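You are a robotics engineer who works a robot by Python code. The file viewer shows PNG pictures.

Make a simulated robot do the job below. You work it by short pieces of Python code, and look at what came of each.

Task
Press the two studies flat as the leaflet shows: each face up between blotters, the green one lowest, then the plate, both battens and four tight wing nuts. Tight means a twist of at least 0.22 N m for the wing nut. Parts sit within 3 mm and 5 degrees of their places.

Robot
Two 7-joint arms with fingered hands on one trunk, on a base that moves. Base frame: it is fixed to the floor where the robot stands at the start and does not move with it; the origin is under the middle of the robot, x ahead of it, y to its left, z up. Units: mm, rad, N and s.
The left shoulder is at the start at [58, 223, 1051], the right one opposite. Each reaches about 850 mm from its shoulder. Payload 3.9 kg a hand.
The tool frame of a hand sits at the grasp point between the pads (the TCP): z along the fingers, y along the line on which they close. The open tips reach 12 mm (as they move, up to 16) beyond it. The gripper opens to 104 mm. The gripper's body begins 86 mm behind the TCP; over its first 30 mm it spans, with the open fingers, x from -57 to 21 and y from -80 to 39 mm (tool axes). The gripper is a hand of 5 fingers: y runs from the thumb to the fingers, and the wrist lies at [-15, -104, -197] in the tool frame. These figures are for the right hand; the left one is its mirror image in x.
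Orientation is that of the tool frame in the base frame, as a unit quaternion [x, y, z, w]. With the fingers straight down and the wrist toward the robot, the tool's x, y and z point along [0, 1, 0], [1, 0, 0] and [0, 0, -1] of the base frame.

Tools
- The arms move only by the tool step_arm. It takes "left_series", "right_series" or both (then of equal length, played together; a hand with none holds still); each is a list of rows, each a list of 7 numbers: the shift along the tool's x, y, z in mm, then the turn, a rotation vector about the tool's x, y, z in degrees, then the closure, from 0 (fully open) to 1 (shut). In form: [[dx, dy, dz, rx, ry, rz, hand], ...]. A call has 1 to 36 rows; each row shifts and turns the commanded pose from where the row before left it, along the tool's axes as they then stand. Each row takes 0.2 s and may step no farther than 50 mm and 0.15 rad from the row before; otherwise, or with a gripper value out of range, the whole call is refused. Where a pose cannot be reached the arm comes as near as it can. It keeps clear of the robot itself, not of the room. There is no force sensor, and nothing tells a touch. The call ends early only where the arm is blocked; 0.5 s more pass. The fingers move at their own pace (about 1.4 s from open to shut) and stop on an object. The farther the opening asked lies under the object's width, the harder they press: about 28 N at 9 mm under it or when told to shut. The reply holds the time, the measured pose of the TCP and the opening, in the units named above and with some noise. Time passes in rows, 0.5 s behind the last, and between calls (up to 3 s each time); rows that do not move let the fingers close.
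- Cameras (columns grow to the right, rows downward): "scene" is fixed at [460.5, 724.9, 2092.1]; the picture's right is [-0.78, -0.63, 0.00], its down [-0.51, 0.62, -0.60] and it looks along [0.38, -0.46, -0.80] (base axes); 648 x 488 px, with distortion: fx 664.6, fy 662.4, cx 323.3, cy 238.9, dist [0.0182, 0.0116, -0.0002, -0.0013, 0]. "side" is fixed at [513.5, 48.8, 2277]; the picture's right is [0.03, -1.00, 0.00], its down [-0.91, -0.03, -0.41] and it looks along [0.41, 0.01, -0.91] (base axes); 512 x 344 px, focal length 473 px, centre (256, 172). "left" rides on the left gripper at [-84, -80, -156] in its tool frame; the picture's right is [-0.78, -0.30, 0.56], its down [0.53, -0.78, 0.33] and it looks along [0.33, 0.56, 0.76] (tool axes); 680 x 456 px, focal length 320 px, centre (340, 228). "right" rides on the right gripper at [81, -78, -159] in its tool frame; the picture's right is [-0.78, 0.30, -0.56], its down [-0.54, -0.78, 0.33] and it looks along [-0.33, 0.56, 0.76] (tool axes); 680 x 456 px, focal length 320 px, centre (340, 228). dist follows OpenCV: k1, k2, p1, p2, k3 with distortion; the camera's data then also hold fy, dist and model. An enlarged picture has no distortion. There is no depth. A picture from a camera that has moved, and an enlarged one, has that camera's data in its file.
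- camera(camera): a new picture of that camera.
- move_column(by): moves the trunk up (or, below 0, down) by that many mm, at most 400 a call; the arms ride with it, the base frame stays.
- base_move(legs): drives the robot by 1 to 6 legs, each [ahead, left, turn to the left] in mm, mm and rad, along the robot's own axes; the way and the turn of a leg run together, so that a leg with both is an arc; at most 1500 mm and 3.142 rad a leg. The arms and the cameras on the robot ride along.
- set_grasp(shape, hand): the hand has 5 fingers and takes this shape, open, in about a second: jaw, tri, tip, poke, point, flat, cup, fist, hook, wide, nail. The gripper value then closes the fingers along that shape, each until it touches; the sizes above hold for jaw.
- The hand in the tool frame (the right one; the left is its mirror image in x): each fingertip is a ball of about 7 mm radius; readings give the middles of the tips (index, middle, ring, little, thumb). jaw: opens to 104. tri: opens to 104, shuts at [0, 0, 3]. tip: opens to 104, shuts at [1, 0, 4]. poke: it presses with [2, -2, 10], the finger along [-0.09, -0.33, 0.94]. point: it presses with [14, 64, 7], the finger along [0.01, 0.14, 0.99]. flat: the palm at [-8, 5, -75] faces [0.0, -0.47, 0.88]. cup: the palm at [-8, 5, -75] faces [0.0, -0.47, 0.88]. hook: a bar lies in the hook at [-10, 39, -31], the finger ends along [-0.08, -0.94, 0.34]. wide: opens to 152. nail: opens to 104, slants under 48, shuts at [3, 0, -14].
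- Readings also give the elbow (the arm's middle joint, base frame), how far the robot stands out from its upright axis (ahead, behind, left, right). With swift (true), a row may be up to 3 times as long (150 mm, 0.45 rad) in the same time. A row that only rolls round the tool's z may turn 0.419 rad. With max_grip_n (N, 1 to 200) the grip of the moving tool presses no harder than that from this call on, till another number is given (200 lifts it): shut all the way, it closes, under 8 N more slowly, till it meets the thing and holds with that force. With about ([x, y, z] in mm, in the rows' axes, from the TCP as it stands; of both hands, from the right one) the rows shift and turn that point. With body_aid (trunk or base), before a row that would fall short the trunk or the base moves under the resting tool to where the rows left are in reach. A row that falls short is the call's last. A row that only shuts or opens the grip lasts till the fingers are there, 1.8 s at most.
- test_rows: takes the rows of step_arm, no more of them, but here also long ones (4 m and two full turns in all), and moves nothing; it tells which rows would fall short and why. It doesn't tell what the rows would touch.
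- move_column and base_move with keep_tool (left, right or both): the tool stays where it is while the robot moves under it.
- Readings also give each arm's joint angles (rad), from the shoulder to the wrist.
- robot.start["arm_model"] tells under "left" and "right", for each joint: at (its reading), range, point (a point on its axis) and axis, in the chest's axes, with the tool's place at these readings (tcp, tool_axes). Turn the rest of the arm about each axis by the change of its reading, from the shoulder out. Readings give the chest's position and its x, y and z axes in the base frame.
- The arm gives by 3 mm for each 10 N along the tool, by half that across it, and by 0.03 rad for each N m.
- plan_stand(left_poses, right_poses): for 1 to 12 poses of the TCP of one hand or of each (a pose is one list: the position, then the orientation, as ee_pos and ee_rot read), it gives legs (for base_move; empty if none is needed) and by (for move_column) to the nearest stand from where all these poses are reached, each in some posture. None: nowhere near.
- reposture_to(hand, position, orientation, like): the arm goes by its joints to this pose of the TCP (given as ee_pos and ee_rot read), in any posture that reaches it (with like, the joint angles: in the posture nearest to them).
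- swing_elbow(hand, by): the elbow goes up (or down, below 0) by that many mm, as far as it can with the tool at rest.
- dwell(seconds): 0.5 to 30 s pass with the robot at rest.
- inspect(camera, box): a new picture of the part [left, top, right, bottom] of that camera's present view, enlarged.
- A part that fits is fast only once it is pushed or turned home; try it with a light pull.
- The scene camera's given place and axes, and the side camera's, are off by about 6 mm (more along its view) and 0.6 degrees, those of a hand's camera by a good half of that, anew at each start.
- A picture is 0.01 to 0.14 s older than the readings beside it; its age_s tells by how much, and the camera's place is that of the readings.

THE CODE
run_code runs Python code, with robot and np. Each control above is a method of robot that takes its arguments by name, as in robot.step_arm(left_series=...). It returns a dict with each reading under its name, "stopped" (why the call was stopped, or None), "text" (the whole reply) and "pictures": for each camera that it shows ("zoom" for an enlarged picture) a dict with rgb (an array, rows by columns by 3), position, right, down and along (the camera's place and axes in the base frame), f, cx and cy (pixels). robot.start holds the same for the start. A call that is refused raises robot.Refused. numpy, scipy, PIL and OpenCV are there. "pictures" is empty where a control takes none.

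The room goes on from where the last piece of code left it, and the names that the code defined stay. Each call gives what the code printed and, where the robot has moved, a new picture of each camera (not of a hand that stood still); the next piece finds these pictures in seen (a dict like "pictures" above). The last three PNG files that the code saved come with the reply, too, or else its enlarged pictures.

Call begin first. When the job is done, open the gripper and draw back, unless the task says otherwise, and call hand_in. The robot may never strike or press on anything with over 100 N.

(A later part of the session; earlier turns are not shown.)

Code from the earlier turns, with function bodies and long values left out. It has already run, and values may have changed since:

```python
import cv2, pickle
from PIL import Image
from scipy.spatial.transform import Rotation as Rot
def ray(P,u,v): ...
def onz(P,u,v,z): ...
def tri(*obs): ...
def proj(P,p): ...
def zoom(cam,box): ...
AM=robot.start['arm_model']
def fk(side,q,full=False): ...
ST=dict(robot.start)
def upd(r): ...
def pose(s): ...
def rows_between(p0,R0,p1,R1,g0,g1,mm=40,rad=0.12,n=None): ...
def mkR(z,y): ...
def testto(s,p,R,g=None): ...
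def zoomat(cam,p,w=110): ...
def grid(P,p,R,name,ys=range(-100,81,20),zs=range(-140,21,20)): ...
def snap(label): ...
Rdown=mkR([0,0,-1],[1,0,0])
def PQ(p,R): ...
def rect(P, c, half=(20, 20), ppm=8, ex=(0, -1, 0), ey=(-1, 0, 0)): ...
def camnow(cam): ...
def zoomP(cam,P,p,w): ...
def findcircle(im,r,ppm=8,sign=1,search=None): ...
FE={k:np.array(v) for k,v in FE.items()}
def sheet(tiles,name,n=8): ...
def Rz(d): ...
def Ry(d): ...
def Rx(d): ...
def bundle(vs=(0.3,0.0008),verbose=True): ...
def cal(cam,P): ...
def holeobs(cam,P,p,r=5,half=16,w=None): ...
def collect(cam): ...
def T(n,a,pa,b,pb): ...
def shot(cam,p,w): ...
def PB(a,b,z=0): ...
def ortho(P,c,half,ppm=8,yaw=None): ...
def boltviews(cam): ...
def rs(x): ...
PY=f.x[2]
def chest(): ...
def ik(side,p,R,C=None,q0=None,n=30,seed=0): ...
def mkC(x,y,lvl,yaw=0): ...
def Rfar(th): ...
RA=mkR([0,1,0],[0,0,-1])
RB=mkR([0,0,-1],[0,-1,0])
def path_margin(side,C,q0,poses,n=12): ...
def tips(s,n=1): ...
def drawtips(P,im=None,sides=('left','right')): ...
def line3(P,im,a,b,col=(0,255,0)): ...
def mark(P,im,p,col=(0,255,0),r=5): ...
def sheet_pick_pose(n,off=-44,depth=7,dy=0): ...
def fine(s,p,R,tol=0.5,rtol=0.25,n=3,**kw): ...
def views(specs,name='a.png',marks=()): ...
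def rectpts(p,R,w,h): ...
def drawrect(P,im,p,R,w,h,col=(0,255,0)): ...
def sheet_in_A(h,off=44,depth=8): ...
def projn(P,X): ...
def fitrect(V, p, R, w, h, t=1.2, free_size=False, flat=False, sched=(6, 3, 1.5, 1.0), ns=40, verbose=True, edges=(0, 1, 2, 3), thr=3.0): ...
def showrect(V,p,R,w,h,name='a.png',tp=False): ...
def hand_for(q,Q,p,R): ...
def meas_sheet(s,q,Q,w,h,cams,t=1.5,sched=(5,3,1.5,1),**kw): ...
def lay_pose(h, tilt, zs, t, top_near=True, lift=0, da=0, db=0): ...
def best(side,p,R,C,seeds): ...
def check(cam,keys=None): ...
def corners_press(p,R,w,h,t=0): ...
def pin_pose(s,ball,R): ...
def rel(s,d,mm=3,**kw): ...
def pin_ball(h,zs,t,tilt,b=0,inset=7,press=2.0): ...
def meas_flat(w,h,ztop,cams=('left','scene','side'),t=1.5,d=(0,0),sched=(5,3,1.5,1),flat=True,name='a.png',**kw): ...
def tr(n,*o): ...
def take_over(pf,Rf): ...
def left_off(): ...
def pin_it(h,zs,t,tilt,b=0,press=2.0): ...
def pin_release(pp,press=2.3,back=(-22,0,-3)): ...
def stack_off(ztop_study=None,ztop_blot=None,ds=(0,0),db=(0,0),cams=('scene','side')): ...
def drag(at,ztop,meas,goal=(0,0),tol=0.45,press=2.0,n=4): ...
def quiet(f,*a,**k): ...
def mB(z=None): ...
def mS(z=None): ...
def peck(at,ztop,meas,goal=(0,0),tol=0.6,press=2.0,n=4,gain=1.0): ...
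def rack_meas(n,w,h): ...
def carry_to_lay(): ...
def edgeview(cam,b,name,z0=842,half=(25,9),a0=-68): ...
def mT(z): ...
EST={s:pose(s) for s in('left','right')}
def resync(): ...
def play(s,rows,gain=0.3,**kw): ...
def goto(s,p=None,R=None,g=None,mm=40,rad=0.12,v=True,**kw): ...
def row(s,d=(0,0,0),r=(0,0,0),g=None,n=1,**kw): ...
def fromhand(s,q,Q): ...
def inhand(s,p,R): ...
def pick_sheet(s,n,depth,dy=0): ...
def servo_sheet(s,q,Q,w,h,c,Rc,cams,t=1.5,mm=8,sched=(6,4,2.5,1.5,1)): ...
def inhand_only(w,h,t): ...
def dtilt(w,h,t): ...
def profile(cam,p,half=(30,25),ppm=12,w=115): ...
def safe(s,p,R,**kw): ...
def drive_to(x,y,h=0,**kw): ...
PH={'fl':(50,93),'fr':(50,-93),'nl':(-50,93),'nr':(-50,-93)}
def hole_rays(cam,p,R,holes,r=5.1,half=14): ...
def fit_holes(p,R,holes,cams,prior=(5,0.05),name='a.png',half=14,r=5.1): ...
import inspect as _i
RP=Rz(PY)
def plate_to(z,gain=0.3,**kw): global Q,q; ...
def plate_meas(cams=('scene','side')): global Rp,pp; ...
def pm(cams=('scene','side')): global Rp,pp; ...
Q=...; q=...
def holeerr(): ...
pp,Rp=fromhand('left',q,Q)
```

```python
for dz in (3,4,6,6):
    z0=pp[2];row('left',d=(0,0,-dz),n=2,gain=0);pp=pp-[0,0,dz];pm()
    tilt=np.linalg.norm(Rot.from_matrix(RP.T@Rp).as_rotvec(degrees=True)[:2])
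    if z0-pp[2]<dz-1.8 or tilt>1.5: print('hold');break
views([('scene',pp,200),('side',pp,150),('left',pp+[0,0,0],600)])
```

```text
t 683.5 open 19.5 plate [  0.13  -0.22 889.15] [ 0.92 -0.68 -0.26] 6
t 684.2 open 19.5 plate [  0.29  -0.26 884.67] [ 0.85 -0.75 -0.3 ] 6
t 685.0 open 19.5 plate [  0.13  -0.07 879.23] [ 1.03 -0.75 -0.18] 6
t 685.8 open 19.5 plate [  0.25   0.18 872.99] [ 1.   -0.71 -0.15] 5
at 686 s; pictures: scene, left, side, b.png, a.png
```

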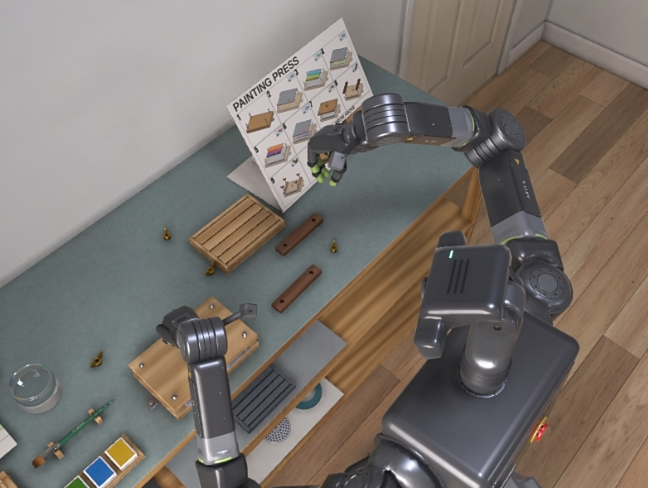

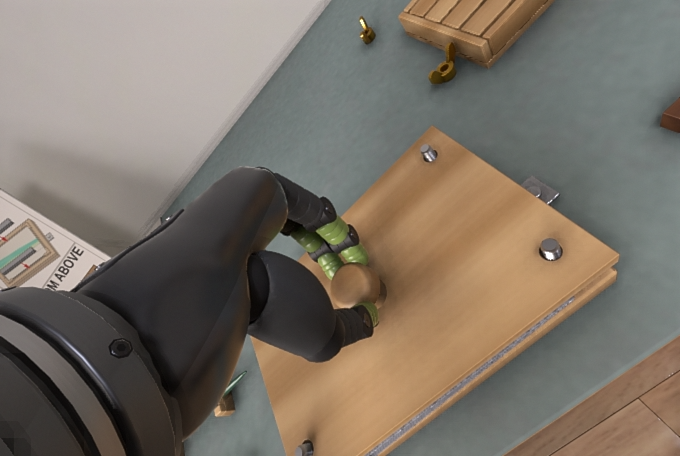

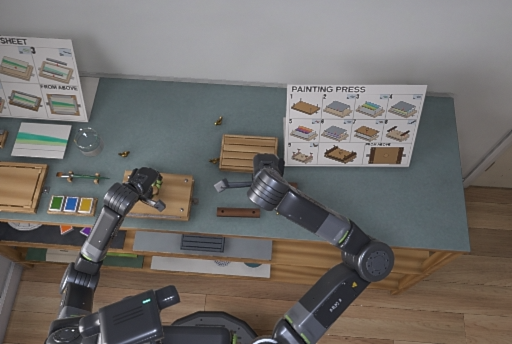

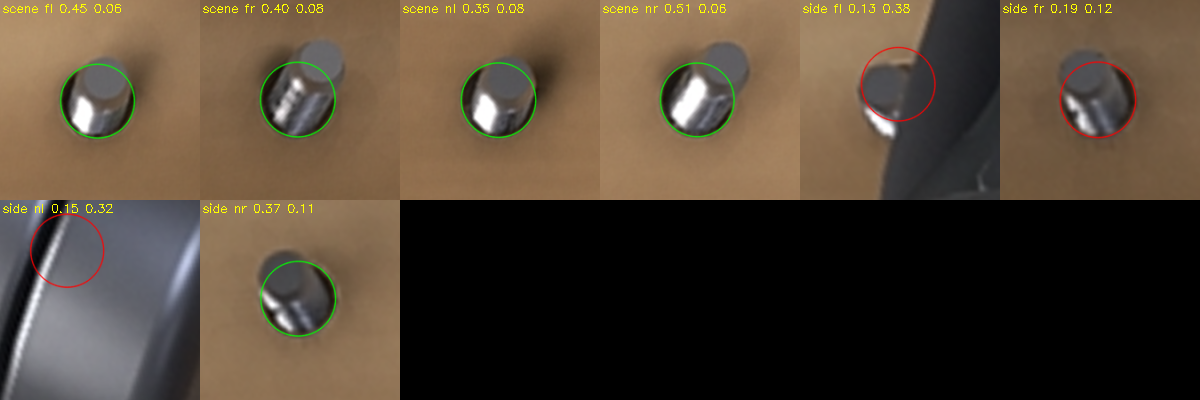

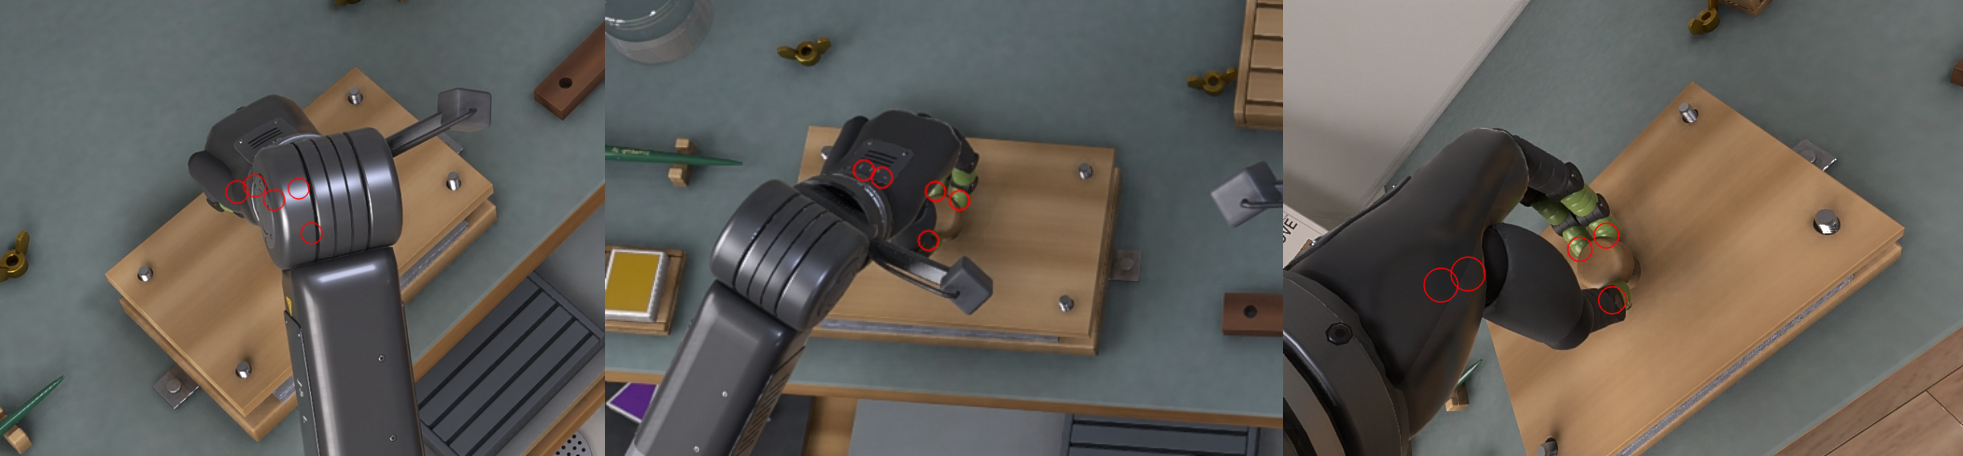

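```python
plate_to(864,gain=0);pp,Rp=fromhand('left',q,Q);pm()
z0=pp[2];row('left',d=(0,0,-(z0-859.2)),n=4,gain=0);pp[2]=859.7;pm();print(pose('left')[0],EST['left'][0])
views([('scene',pp,200),('side',pp,150),('left',pp+[0,0,0],600)])
```

```text
left at [1065.2  394.4  889.1] err [ 0.41 -0.09 -0.58] rot [ 0.  -0.1 -0.2] open 19.5
t 686.7 open 19.5 plate [ -0.    -0.31 863.57] [ 0.23 -0.12 -0.55] 3
t 687.8 open 19.4 plate [  0.54  -0.19 859.52] [ 0.32  0.05 -0.48] 3
[1064.6  395.4  885.4] [1064.79  394.49  885.31]
at 688 s; pictures: scene, left, side, b.png, a.png
```

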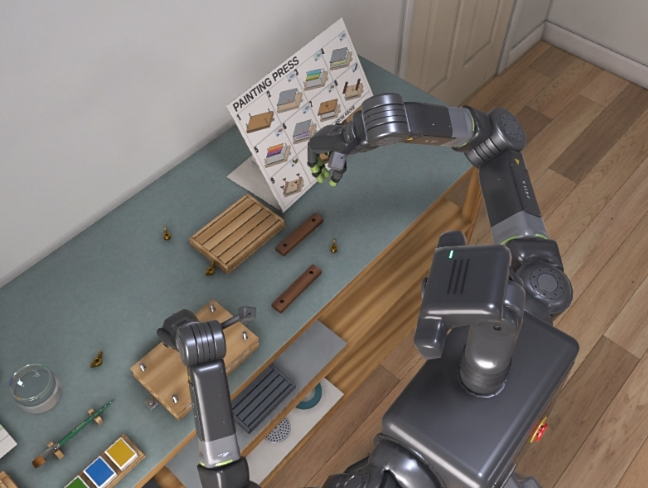

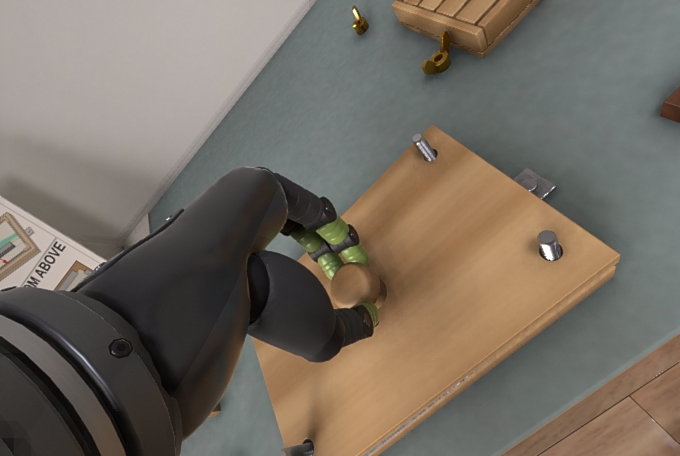

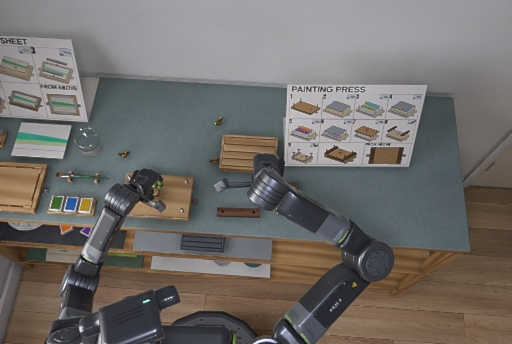

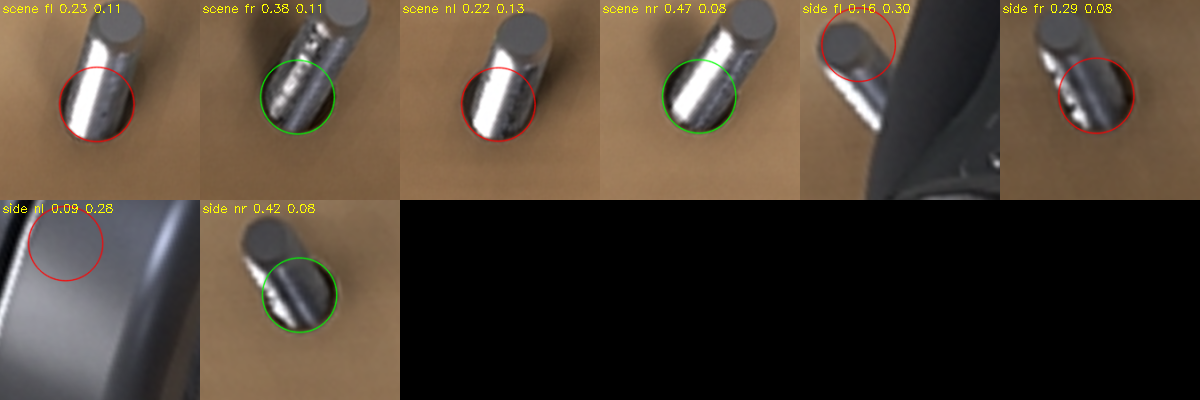

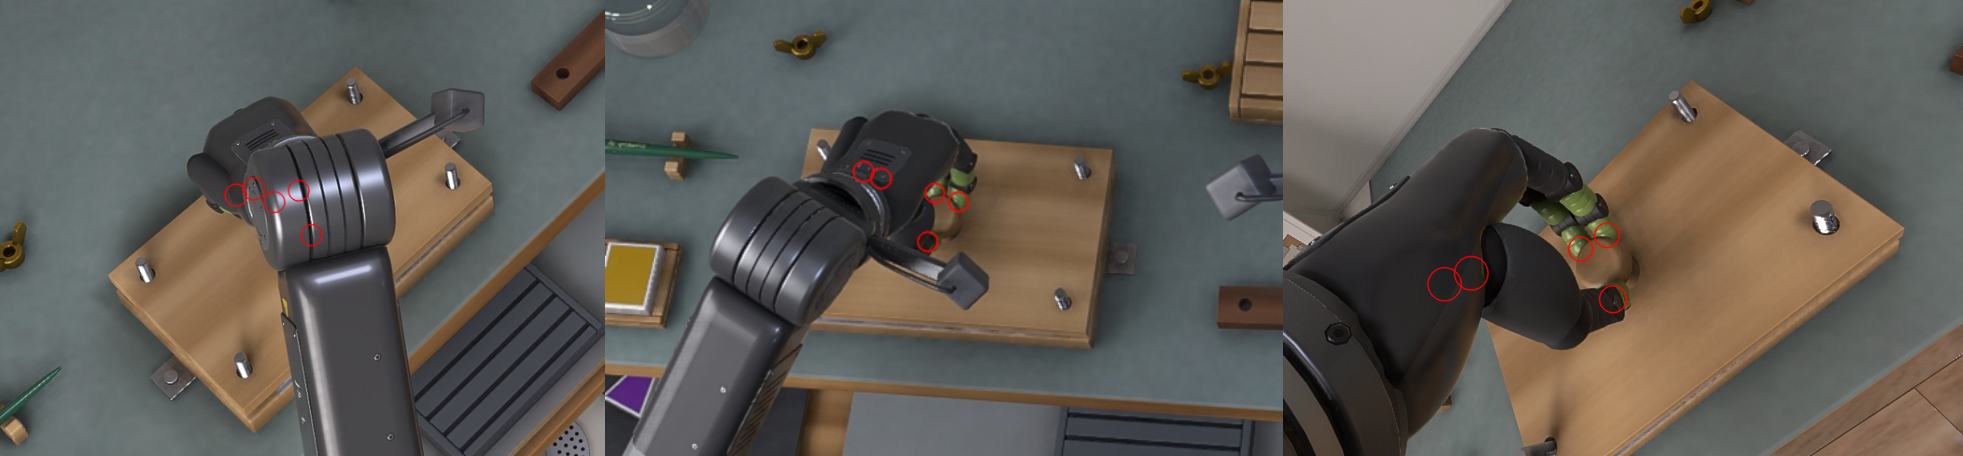

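```python
row('left',d=(0,0,-1.2),n=2,gain=0);pm()
row('left',g=0.45,n=1,gain=0);print(ST['left_opening'])
row('left',d=(0,0,70),n=4)
safe('left',np.array([1040,560,1040.]),Rdown)
pm();ZP=pp[2]
views([('scene',pp,200),('side',pp,150),('left',pp+[0,0,0],400)])
```

```text
t 688.4 open 19.4 plate [  0.36  -0.14 859.76] [ 0.2   0.02 -0.42] 3
57.6
left at [1038.7  562.3 1038.9] err [-1.3  2.3 -1.1] rot [-0.2 -0.1 -0.2] open 57.6
t 693.5 open 57.6 plate [  0.42  -0.1  859.56] [ 0.3   0.17 -0.44] 3
at 694 s; pictures: scene, left, side, b.png, a.png
```

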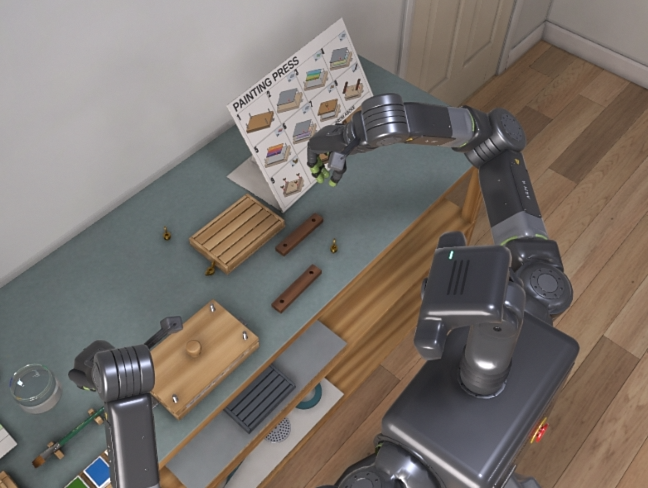

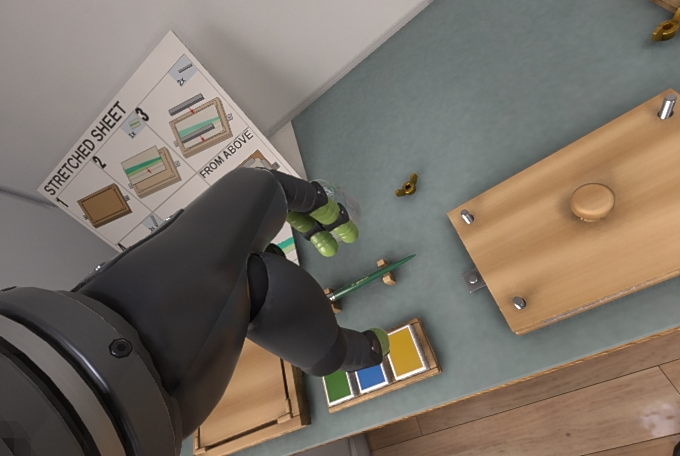

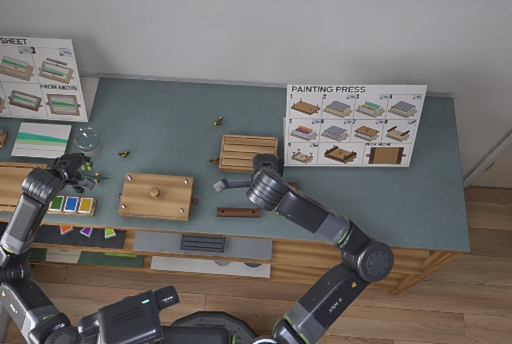

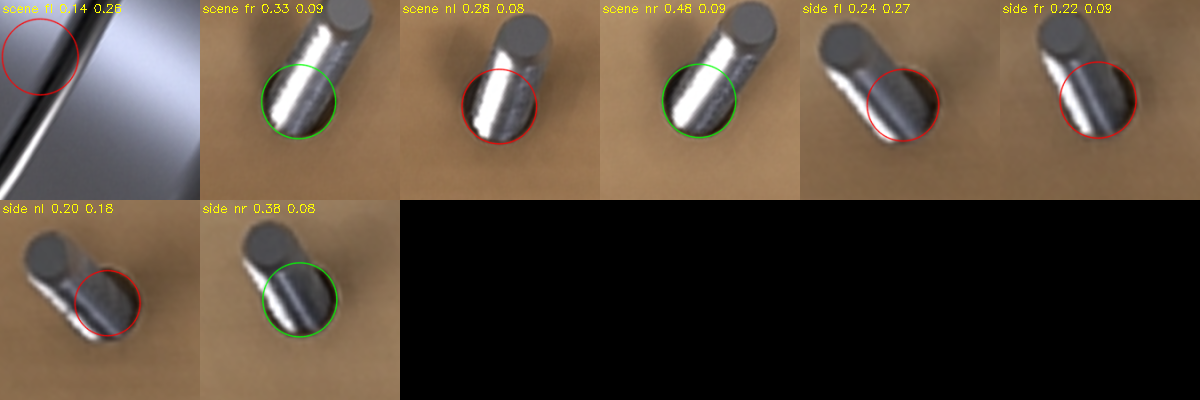

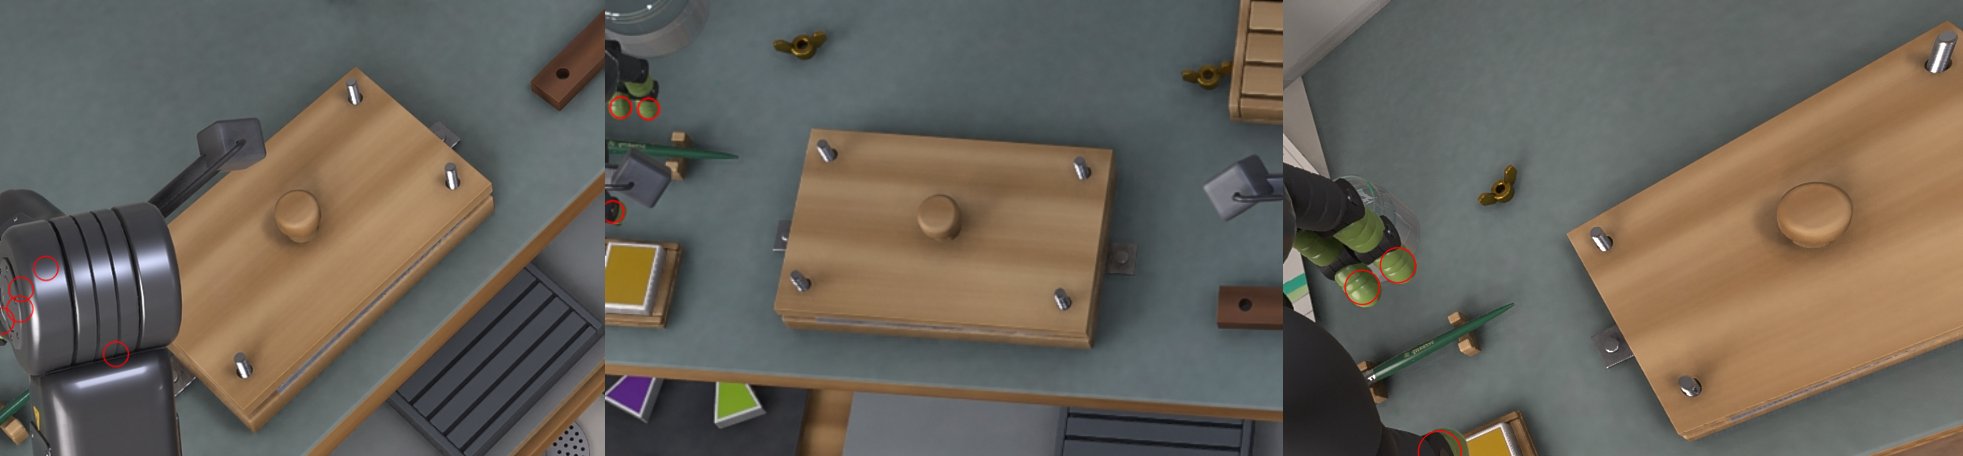

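```python
a=robot.inspect(camera='side',box=[284,132,370,172])['pictures']['zoom']['rgb']
b=robot.inspect(camera='side',box=[330,128,420,172])['pictures']['zoom']['rgb']
Image.fromarray(np.vstack([cv2.resize(a,(1100,int(1100*a.shape[0]/a.shape[1])),interpolation=cv2.INTER_CUBIC),cv2.resize(b,(1100,int(1100*b.shape[0]/b.shape[1])),interpolation=cv2.INTER_CUBIC)])).save('c.png')
views([('left',PB(-70,40,845),200),('right',PB(-30,-80,845),200)],'b.png')
views([('scene',np.array([1070,70,833]),140),('right',np.array([1070,70,833]),350)],'a.png')
print({k:v for k,v in FE.items() if k.startswith('h')})
print(RA,RB,Rdown)
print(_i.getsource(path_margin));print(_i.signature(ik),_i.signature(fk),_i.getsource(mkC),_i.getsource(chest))
```

```text
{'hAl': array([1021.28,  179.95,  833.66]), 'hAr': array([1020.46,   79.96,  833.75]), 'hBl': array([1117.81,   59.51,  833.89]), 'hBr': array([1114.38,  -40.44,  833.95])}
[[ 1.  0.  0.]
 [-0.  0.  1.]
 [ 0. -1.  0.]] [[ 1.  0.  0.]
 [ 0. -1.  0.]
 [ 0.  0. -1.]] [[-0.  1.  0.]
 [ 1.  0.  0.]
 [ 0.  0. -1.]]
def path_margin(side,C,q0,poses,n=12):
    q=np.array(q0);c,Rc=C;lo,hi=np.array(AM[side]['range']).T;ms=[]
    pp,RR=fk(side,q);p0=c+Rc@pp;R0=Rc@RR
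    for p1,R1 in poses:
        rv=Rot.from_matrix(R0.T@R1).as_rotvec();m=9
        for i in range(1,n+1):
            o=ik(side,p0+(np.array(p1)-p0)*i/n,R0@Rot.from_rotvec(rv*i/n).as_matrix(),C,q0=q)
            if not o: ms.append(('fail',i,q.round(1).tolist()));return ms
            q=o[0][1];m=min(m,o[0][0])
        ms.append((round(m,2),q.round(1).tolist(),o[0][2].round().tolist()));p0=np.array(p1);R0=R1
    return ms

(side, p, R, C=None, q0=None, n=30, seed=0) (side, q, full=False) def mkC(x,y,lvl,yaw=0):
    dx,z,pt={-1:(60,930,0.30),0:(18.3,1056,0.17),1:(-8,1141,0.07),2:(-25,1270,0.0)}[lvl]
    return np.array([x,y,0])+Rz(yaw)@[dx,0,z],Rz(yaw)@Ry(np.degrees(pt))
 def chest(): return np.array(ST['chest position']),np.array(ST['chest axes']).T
at 694 s; pictures: c.png, b.png, a.png
```

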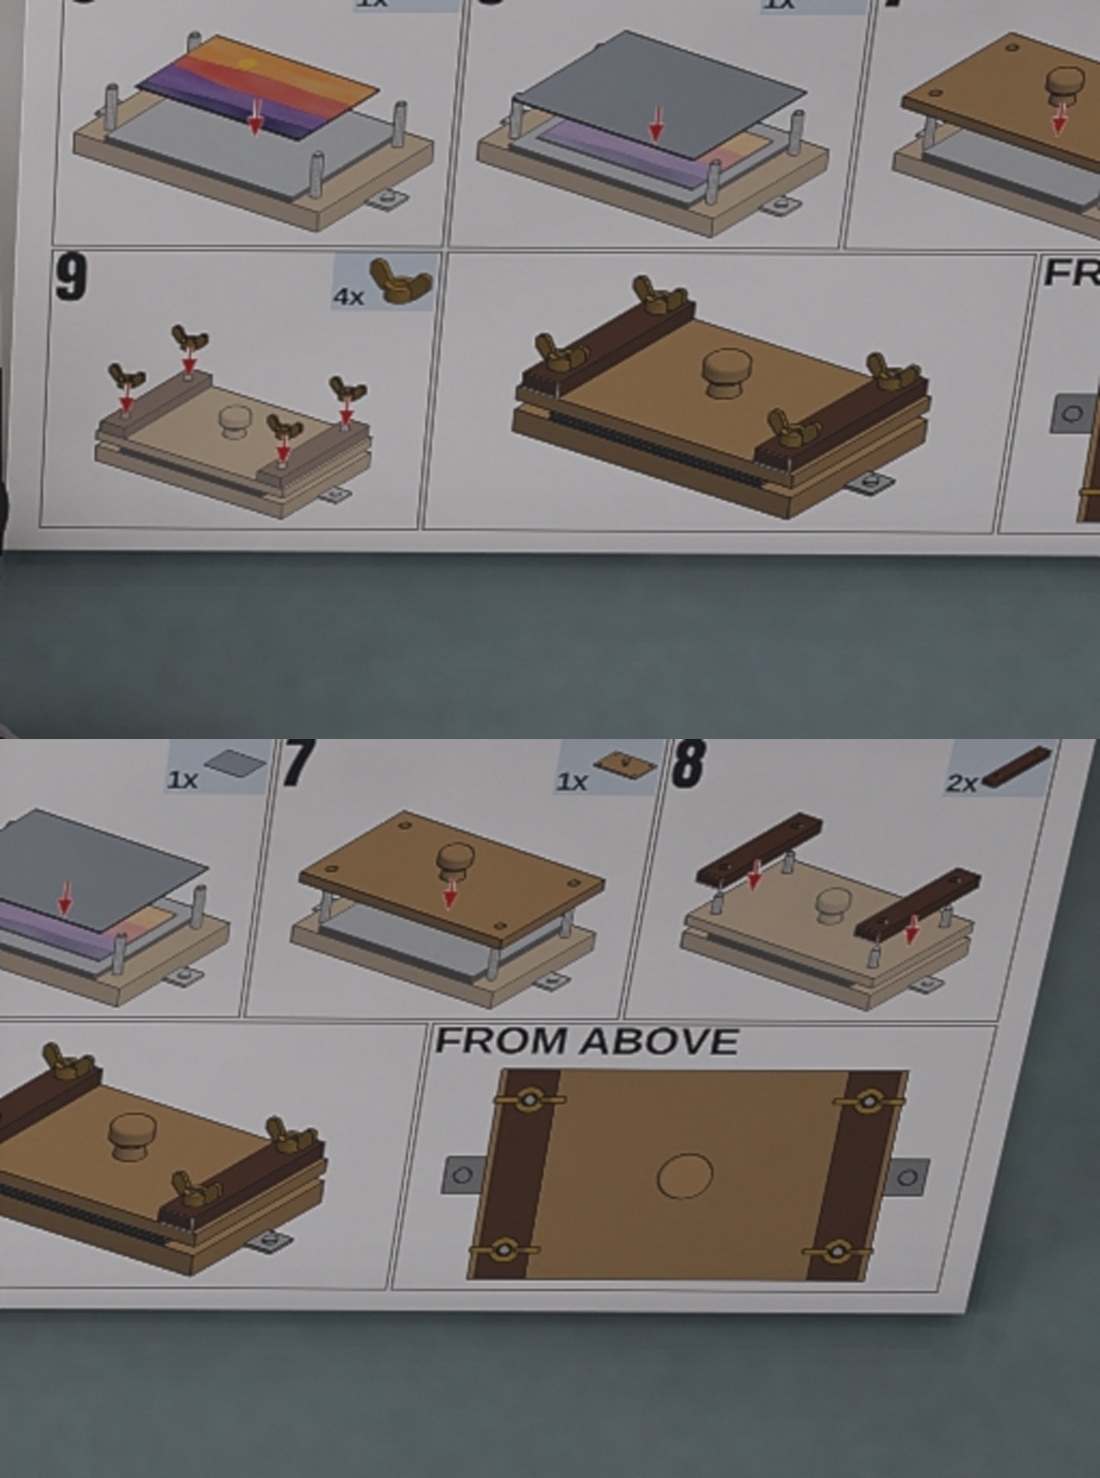

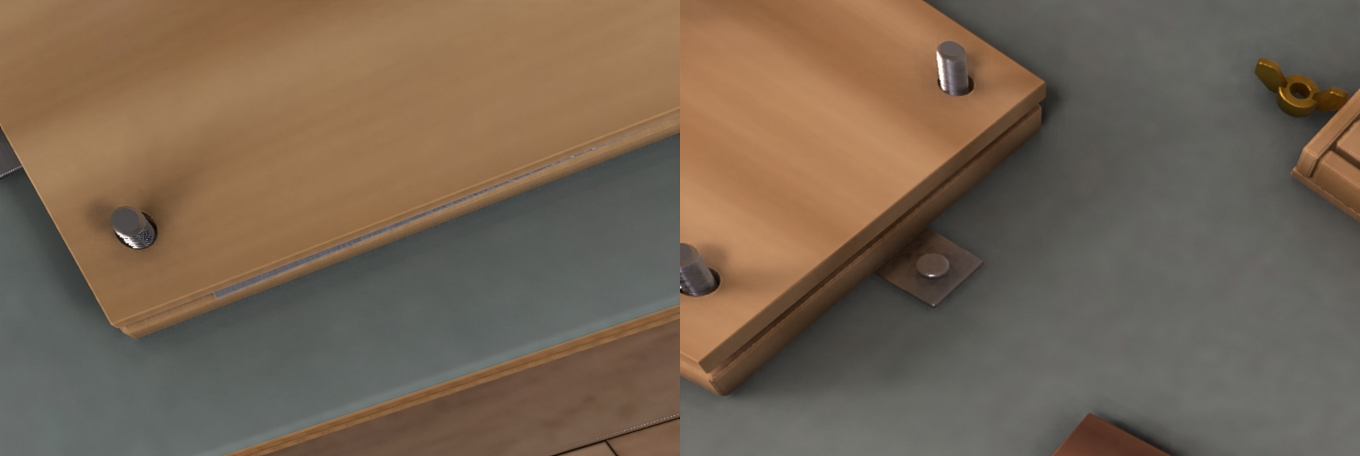

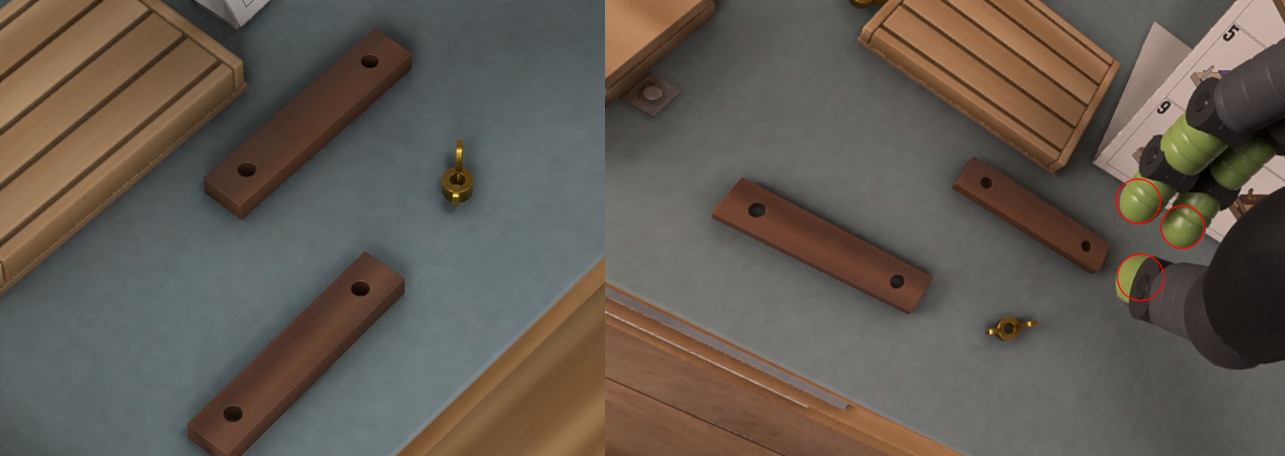

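```python
print(ST["left joints allow a turn about the tool's z of"],ST["right joints allow a turn about the tool's z of"])
print(AM['left']['range'],AM['right']['range'])
cA=(FE['hAl']+FE['hAr'])/2;cB=(FE['hBl']+FE['hBr'])/2
yA=np.degrees(np.arctan2(*( (FE['hAl']-FE['hAr'])[[1,0]])))-90;yB=np.degrees(np.arctan2(*((FE['hBl']-FE['hBr'])[[1,0]])))-90
print(cA,yA,cB,yB)
up=np.array([0,0,100.])
for ry in (260,150,50):
    C=mkC(530,ry,1)
    for nm,c,yy,b in (('A',cA,yA,93),('B',cB,yB,-93)):
        print('left',ry,nm,path_margin('left',C,ST['left_joint angles'],[(c+up,Rz(yy)@Rdown),(c,Rz(yy)@Rdown),(c+up,Rz(yy)@Rdown),(PB(0,b,930),Rz(PY)@RB),(PB(0,b,868),Rz(PY)@RB)]))
for ry in (260,400,500):
    C=mkC(530,ry,1)
    for nm,c,yy,b in (('A',cA,yA,93),('B',cB,yB,-93)):
      for rot in (90,-90):
        print('right',ry,nm,rot,path_margin('right',C,ST['right_joint angles'],[(c+up,Rz(yy)@Rdown),(c,Rz(yy)@Rdown),(c+up,Rz(yy)@Rdown),(PB(0,b,930),Rz(PY+rot)@Rdown),(PB(0,b,868),Rz(PY+rot)@Rdown)])[-2:])
```

```text
[2.793, -2.618] [2.269, -0.698]
[[-1.15192, 2.96706], [-0.40143, 2.56563], [-2.56563, 2.56563], [0.03491, 2.51327], [-2.86234, 2.86234], [-2.00713, 2.00713], [-3.00197, 3.00197]] [[-1.15192, 2.96706], [-0.40143, 2.56563], [-2.56563, 2.56563], [0.03491, 2.51327], [-2.86234, 2.86234], [-2.00713, 2.00713], [-3.00197, 3.00197]]
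[1020.87  129.96  833.71] -0.46985728468106913 [1116.09    9.53  833.92] -1.9645299512940966
left 260 A [(0.08, [1.2, -0.1, -1.1, 1.5, 0.4, -1.8, 1.2], [853.0, 416.0, 1009.0]), (0.2, [1.0, -0.1, -1.2, 1.4, 0.3, -1.6, 1.2], [831.0, 429.0, 964.0]), (0.18, [1.2, -0.1, -1.1, 1.5, 0.4, -1.8, 1.2], [853.0, 416.0, 1009.0]), (0.24, [1.2, 0.6, -0.8, 1.2, 1.7, -1.7, -1.2], [810.0, 669.0, 1038.0]), (0.34, [1.1, 0.6, -0.8, 1.2, 1.6, -1.6, -1.2], [800.0, 667.0, 1013.0])]
left 260 B [('fail', 11, [1.3, -0.3, -1.0, 1.0, 0.4, -1.6, 1.0])]
left 150 A [(0.1, [1.1, 0.1, -1.0, 1.8, 0.4, -1.9, 1.1], [847.0, 402.0, 984.0]), (0.14, [1.0, 0.2, -1.1, 1.7, 0.3, -1.7, 1.1], [817.0, 417.0, 940.0]), (0.13, [1.1, 0.1, -1.0, 1.8, 0.4, -1.9, 1.1], [847.0, 402.0, 984.0]), (0.2, [1.2, 0.7, -0.7, 1.0, 1.7, -1.8, -1.4], [795.0, 584.0, 1054.0]), (0.21, [1.1, 0.7, -0.7, 1.0, 1.6, -1.7, -1.5], [788.0, 580.0, 1030.0])]
left 150 B [(0.15, [1.3, -0.2, -1.0, 1.0, 0.4, -1.5, 1.0], [859.0, 276.0, 1048.0]), (0.16, [1.2, -0.2, -1.1, 0.9, 0.3, -1.4, 1.0], [842.0, 278.0, 1003.0]), (0.15, [1.3, -0.2, -1.0, 1.0, 0.4, -1.5, 1.0], [859.0, 276.0, 1048.0]), (0.27, [1.2, 0.5, -0.8, 1.3, 1.6, -1.6, -1.0], [824.0, 528.0, 1022.0]), (0.38, [1.1, 0.5, -0.8, 1.3, 1.5, -1.5, -1.1], [811.0, 527.0, 996.0])]
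left 50 A [(0.16, [1.0, 0.4, -0.9, 2.0, 0.5, -1.8, 1.0], [819.0, 385.0, 973.0]), (0.18, [0.8, 0.4, -1.0, 1.9, 0.4, -1.6, 1.0], [781.0, 398.0, 932.0]), (0.16, [1.0, 0.4, -0.9, 2.0, 0.5, -1.8, 1.0], [819.0, 385.0, 972.0]), (0.08, [1.4, 0.7, -0.7, 0.5, 1.5, -1.9, -1.8], [810.0, 479.0, 1092.0]), (0.09, [1.3, 0.7, -0.7, 0.4, 1.5, -1.8, -1.9], [811.0, 471.0, 1070.0])]
left 50 B [(0.19, [1.2, 0.0, -1.0, 1.4, 0.4, -1.6, 0.9], [863.0, 265.0, 1016.0]), (0.4, [1.1, 0.0, -1.0, 1.3, 0.3, -1.4, 0.9], [841.0, 271.0, 971.0]), (0.38, [1.2, 0.0, -1.0, 1.4, 0.4, -1.6, 0.9], [863.0, 265.0, 1016.0]), (0.29, [1.2, 0.7, -0.7, 1.2, 1.6, -1.7, -1.2], [800.0, 469.0, 1032.0]), (0.29, [1.1, 0.7, -0.7, 1.2, 1.6, -1.6, -1.3], [789.0, 466.0, 1007.0])]
right 260 A 90 [(0.36, [1.4, 0.7, -1.3, 2.0, -2.3, 1.5, -1.9], [812.0, -165.0, 1086.0]), ('fail', 9, [1.5, 0.2, -1.4, 1.4, -1.9, 1.1, -2.9])]
right 260 A -90 [(0.36, [1.4, 0.7, -1.3, 2.0, -2.3, 1.5, -1.9], [812.0, -165.0, 1086.0]), ('fail', 8, [1.5, -0.2, -1.5, 1.1, -2.3, 2.0, -1.1])]
right 260 B 90 [(0.53, [1.4, 0.9, -1.2, 1.7, -2.2, 1.3, -2.3], [784.0, -198.0, 1089.0]), ('fail', 7, [1.4, 0.7, -1.3, 1.6, -1.9, 1.1, -3.0])]
right 260 B -90 [(0.0, [1.7, -0.4, -1.8, 0.6, -1.7, 2.0, -0.7], [856.0, 176.0, 1150.0]), ('fail', 11, [1.6, -0.4, -1.8, 0.5, -1.7, 1.9, -0.6])]
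right 400 A 90 [(0.46, [1.3, 1.1, -1.2, 2.0, -2.2, 1.3, -2.2], [716.0, -109.0, 1096.0]), ('fail', 8, [1.4, 0.6, -1.3, 1.7, -1.9, 1.1, -3.0])]
right 400 A -90 [(0.46, [1.3, 1.1, -1.2, 2.0, -2.2, 1.3, -2.2], [716.0, -109.0, 1096.0]), ('fail', 11, [1.7, -0.2, -1.7, 0.9, -1.9, 2.0, -0.7])]
right 400 B 90 [(0.35, [1.3, 1.1, -1.2, 1.5, -2.0, 1.1, -2.7], [727.0, -102.0, 1096.0]), ('fail', 4, [1.3, 1.0, -1.2, 1.6, -1.8, 1.1, -3.0])]
right 400 B -90 [(0.0, [1.7, 0.1, -1.8, 1.2, -1.7, 2.0, -0.5], [886.0, 156.0, 1165.0]), (0.01, [1.6, 0.1, -1.8, 1.2, -1.8, 1.9, -0.5], [887.0, 161.0, 1132.0])]
right 500 A 90 [(0.54, [1.3, 1.3, -1.2, 1.9, -2.0, 1.1, -2.5], [655.0, -36.0, 1111.0]), ('fail', 6, [1.3, 1.0, -1.2, 1.8, -1.8, 1.1, -3.0])]
right 500 A -90 [(0.0, [1.7, -0.2, -1.8, 0.8, -1.7, 2.0, -0.6], [878.0, 352.0, 1158.0]), (0.01, [1.6, -0.2, -1.8, 0.8, -1.8, 1.9, -0.6], [877.0, 358.0, 1123.0])]
right 500 B 90 [(0.02, [1.3, 1.1, -1.1, 1.3, -1.8, 1.0, -3.0], [710.0, -13.0, 1100.0]), ('fail', 1, [1.3, 1.1, -1.1, 1.3, -1.8, 1.0, -3.0])]
right 500 B -90 [(0.0, [1.7, 0.4, -1.7, 1.4, -1.8, 2.0, -0.6], [868.0, 168.0, 1159.0]), (0.01, [1.6, 0.4, -1.8, 1.4, -1.9, 1.9, -0.6], [870.0, 172.0, 1128.0])]
at 694 s; pictures: none, as the robot has not moved
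```

```python
safe('right',np.array([930,-100,1120.]),Rdown)
drive_to(530,150,0)
RhA=Rz(yA)@Rdown
safe('left',np.array([cA[0],cA[1]+100,1000.]),RhA)
safe('left',cA+[0,0,40],RhA,g=0.56)
print(ST['left_fingertips'],ST['left_joint angles'])
BH={'l':(0,50),'r':(0,-50)}
views([('scene',cA,160),('side',cA,120),('left',cA,450)],marks=[cA])
```

```text
right at [ 929.3  -98.7 1121. ] err [-0.7  1.3  1. ] rot [0.1 0.2 0.2] open 6.4
robot [528.2, 148.5, 0.007] chest [519.7, 148.3, 1146.8]
left at [1022.9  231.   998.9] err [ 2.03  1.04 -1.1 ] rot [-0.1  0.1  0.1] open 57.6
left at [1022.5  131.6  872.9] err [ 1.63  1.64 -0.81] rot [0.1 0.1 0.1] open 45.9
[[-9.1, 29.5, 3.8], [8.8, 29.9, 3.0], [24.5, -6.3, -55.7], [36.3, -7.8, -62.3], [-0.3, -29.6, 3.3]] [1.201, 0.257, -1.279, 1.785, 0.543, -1.67, 1.297]
at 701 s; pictures: scene, right, left, side, a.png
```

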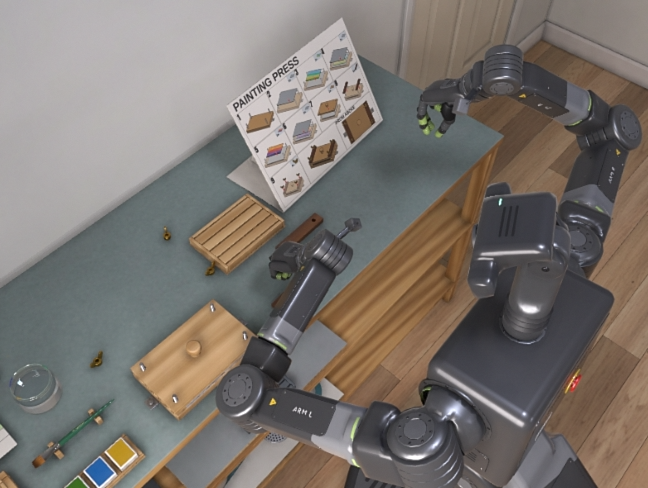

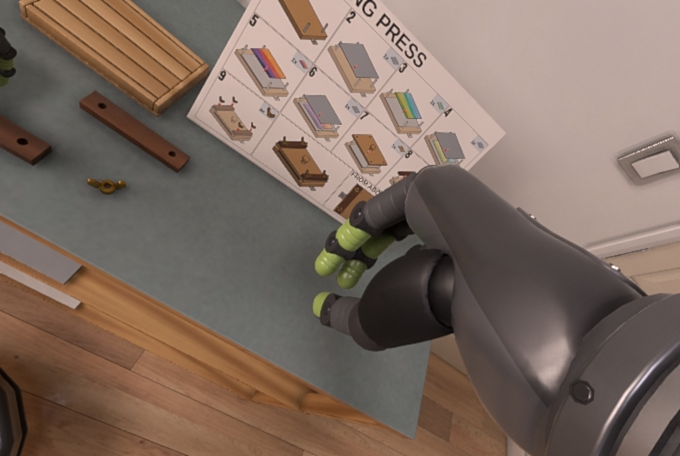

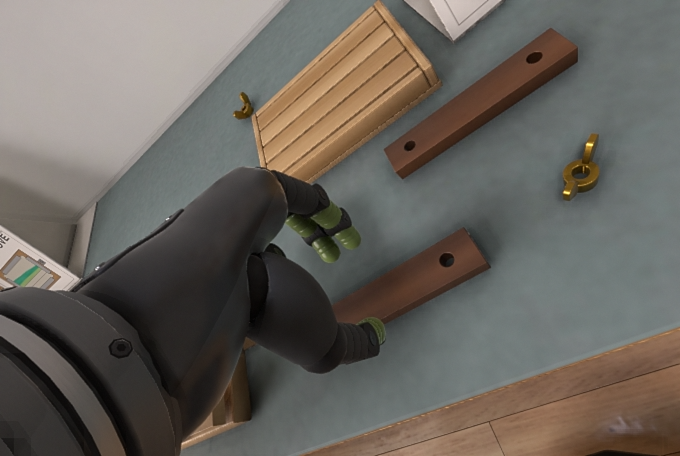

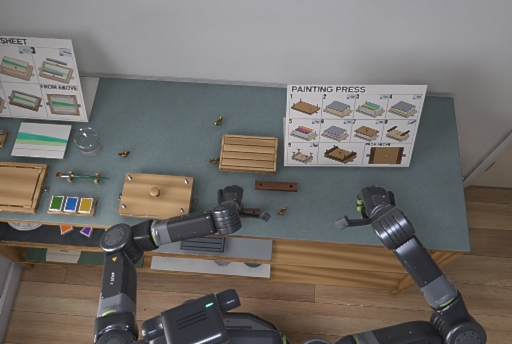

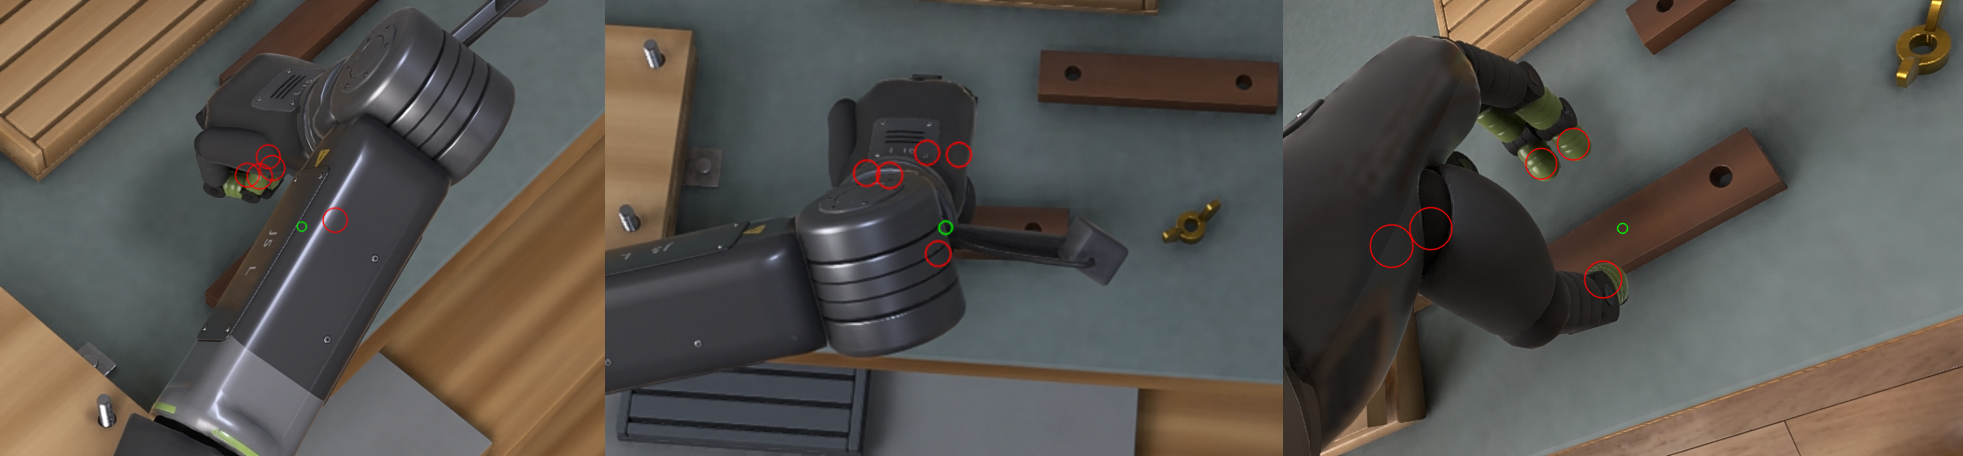

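```python
print(ST['left_elbow'])
goto('left',np.array([cA[0],cA[1],845]),RhA,mm=15)
goto('left',np.array([cA[0],cA[1],833.5]),RhA,mm=5)
row('left',g=1.0,n=1,max_grip_n=10,gain=0);row('left',n=3,gain=0);print(ST['left_opening'],ST['left_fingertips'])
q,Q=inhand('left',cA,Rz(yA))
row('left',d=(0,0,25),n=4);print(ST['left_opening'],ST['left_fingertips'])
p_,R_=fromhand('left',q,Q)
views([('scene',p_,160),('side',p_,120),('left',p_,350)],marks=[p_+R_@[0,50,0],p_+R_@[0,-50,0]])
```

```text
[851.9, 436.0, 1006.6]
left at [1021.6  129.8  844.7] err [ 0.73 -0.16 -0.3 ] rot [0.  0.2 0.1] open 45.9
left at [1020.   128.7  833.4] err [-0.87 -1.26 -0.1 ] rot [-0.1  0.1  0.1] open 45.9
22.5 [[-9.3, 16.3, 3.8], [9.1, 16.6, 3.6], [25.3, -4.3, -65.5], [37.1, -5.7, -70.2], [0.1, -21.8, 3.2]]
21.9 [[-9.3, 16.3, 3.8], [9.1, 16.6, 3.6], [25.3, -4.3, -65.5], [37.1, -5.7, -70.2], [-0.9, -22.6, 2.8]]
at 706 s; pictures: scene, left, side, a.png
```

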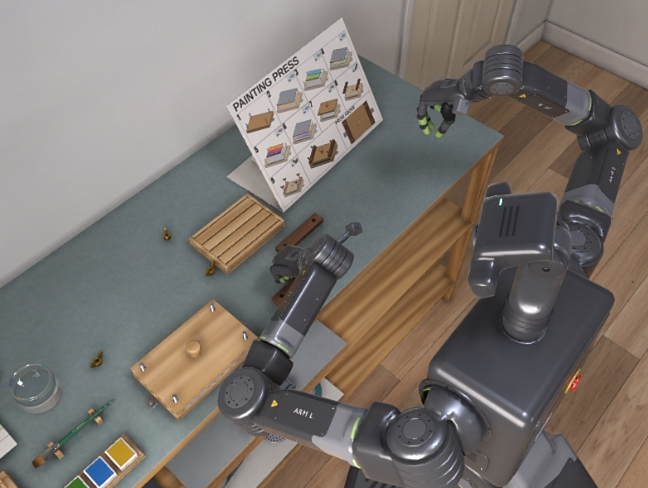

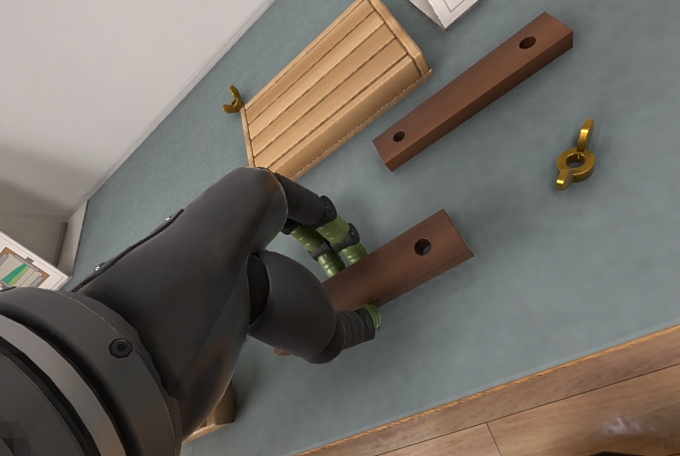

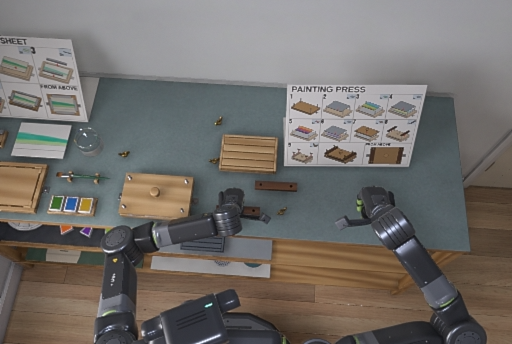

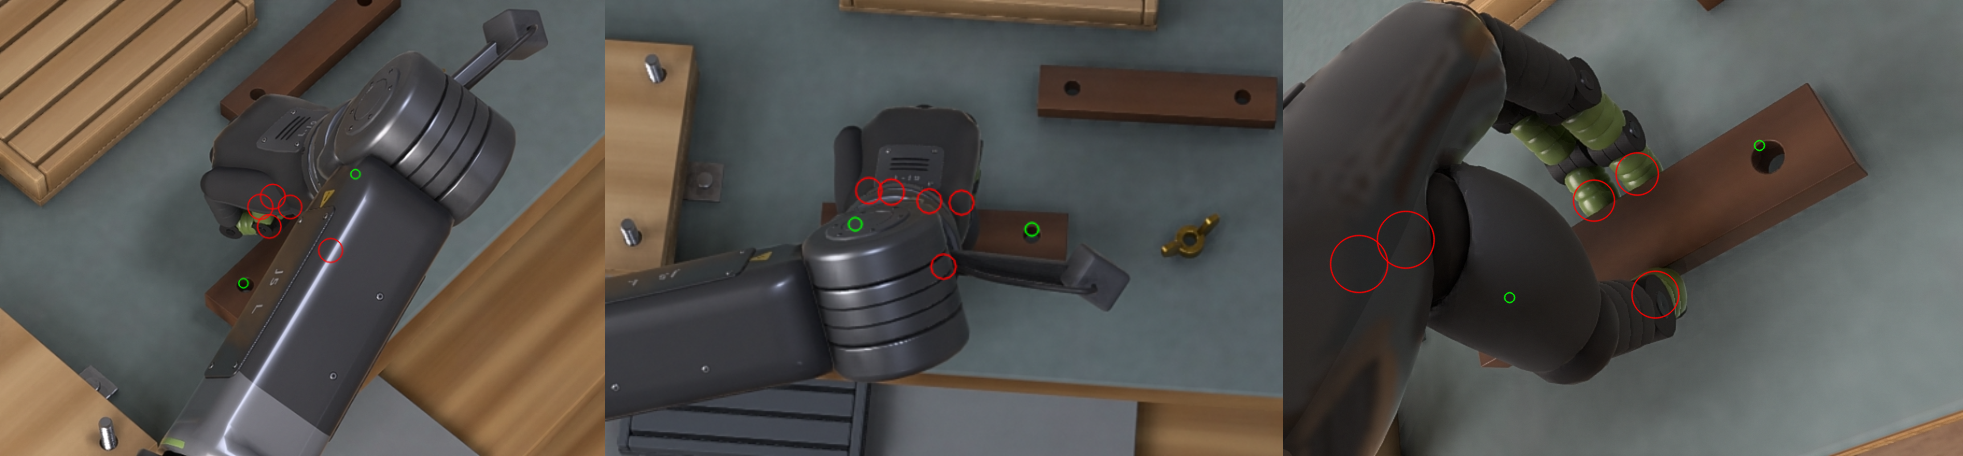

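```python
RBT=Rz(PY-90)
safe('left',np.array([cA[0],cA[1],950]),RhA)
bb=93
ph,Rh=hand_for(q,Q,PB(0,bb,950),RBT);safe('left',ph,Rh,mm=30,rad=0.1)
ph,Rh=hand_for(q,Q,PB(0,bb,912),RBT);safe('left',ph,Rh,mm=15)
p_,R_=fromhand('left',q,Q)
pp,Rp=fit_holes(p_,R_,BH,['scene','side','left'],name='b.png',r=5.05)
print(Rz(-PY)@(pp-PB(0,bb,0)),Rot.from_matrix(Rp@RBT.T).as_rotvec(degrees=True),ST['left_opening'])
views([('scene',p_,160),('side',p_,120),('left',p_,350)],marks=[p_+R_@[0,50,0],p_+R_@[0,-50,0]])
```

```text
left at [1019.   130.4  948.8] err [-1.87  0.44 -1.2 ] rot [-0.1  0.1  0.1] open 21.3
left at [1068.8  488.3  950.5] err [-0.07 -0.26  0.74] rot [ 0.1 -0.3 -0.2] open 21.3
left at [1069.8  488.7  911.5] err [ 0.93  0.14 -0.26] rot [ 0.2 -0.4 -0.1] open 21.3
holes used ['sc:r', 'si:r', 'le:r'] res [0.1, 0.1, 0.3]
[  2.5    3.72 911.42] [ 0.05 -0.26 -1.04] 21.3
at 713 s; pictures: scene, left, side, b.png, a.png
```

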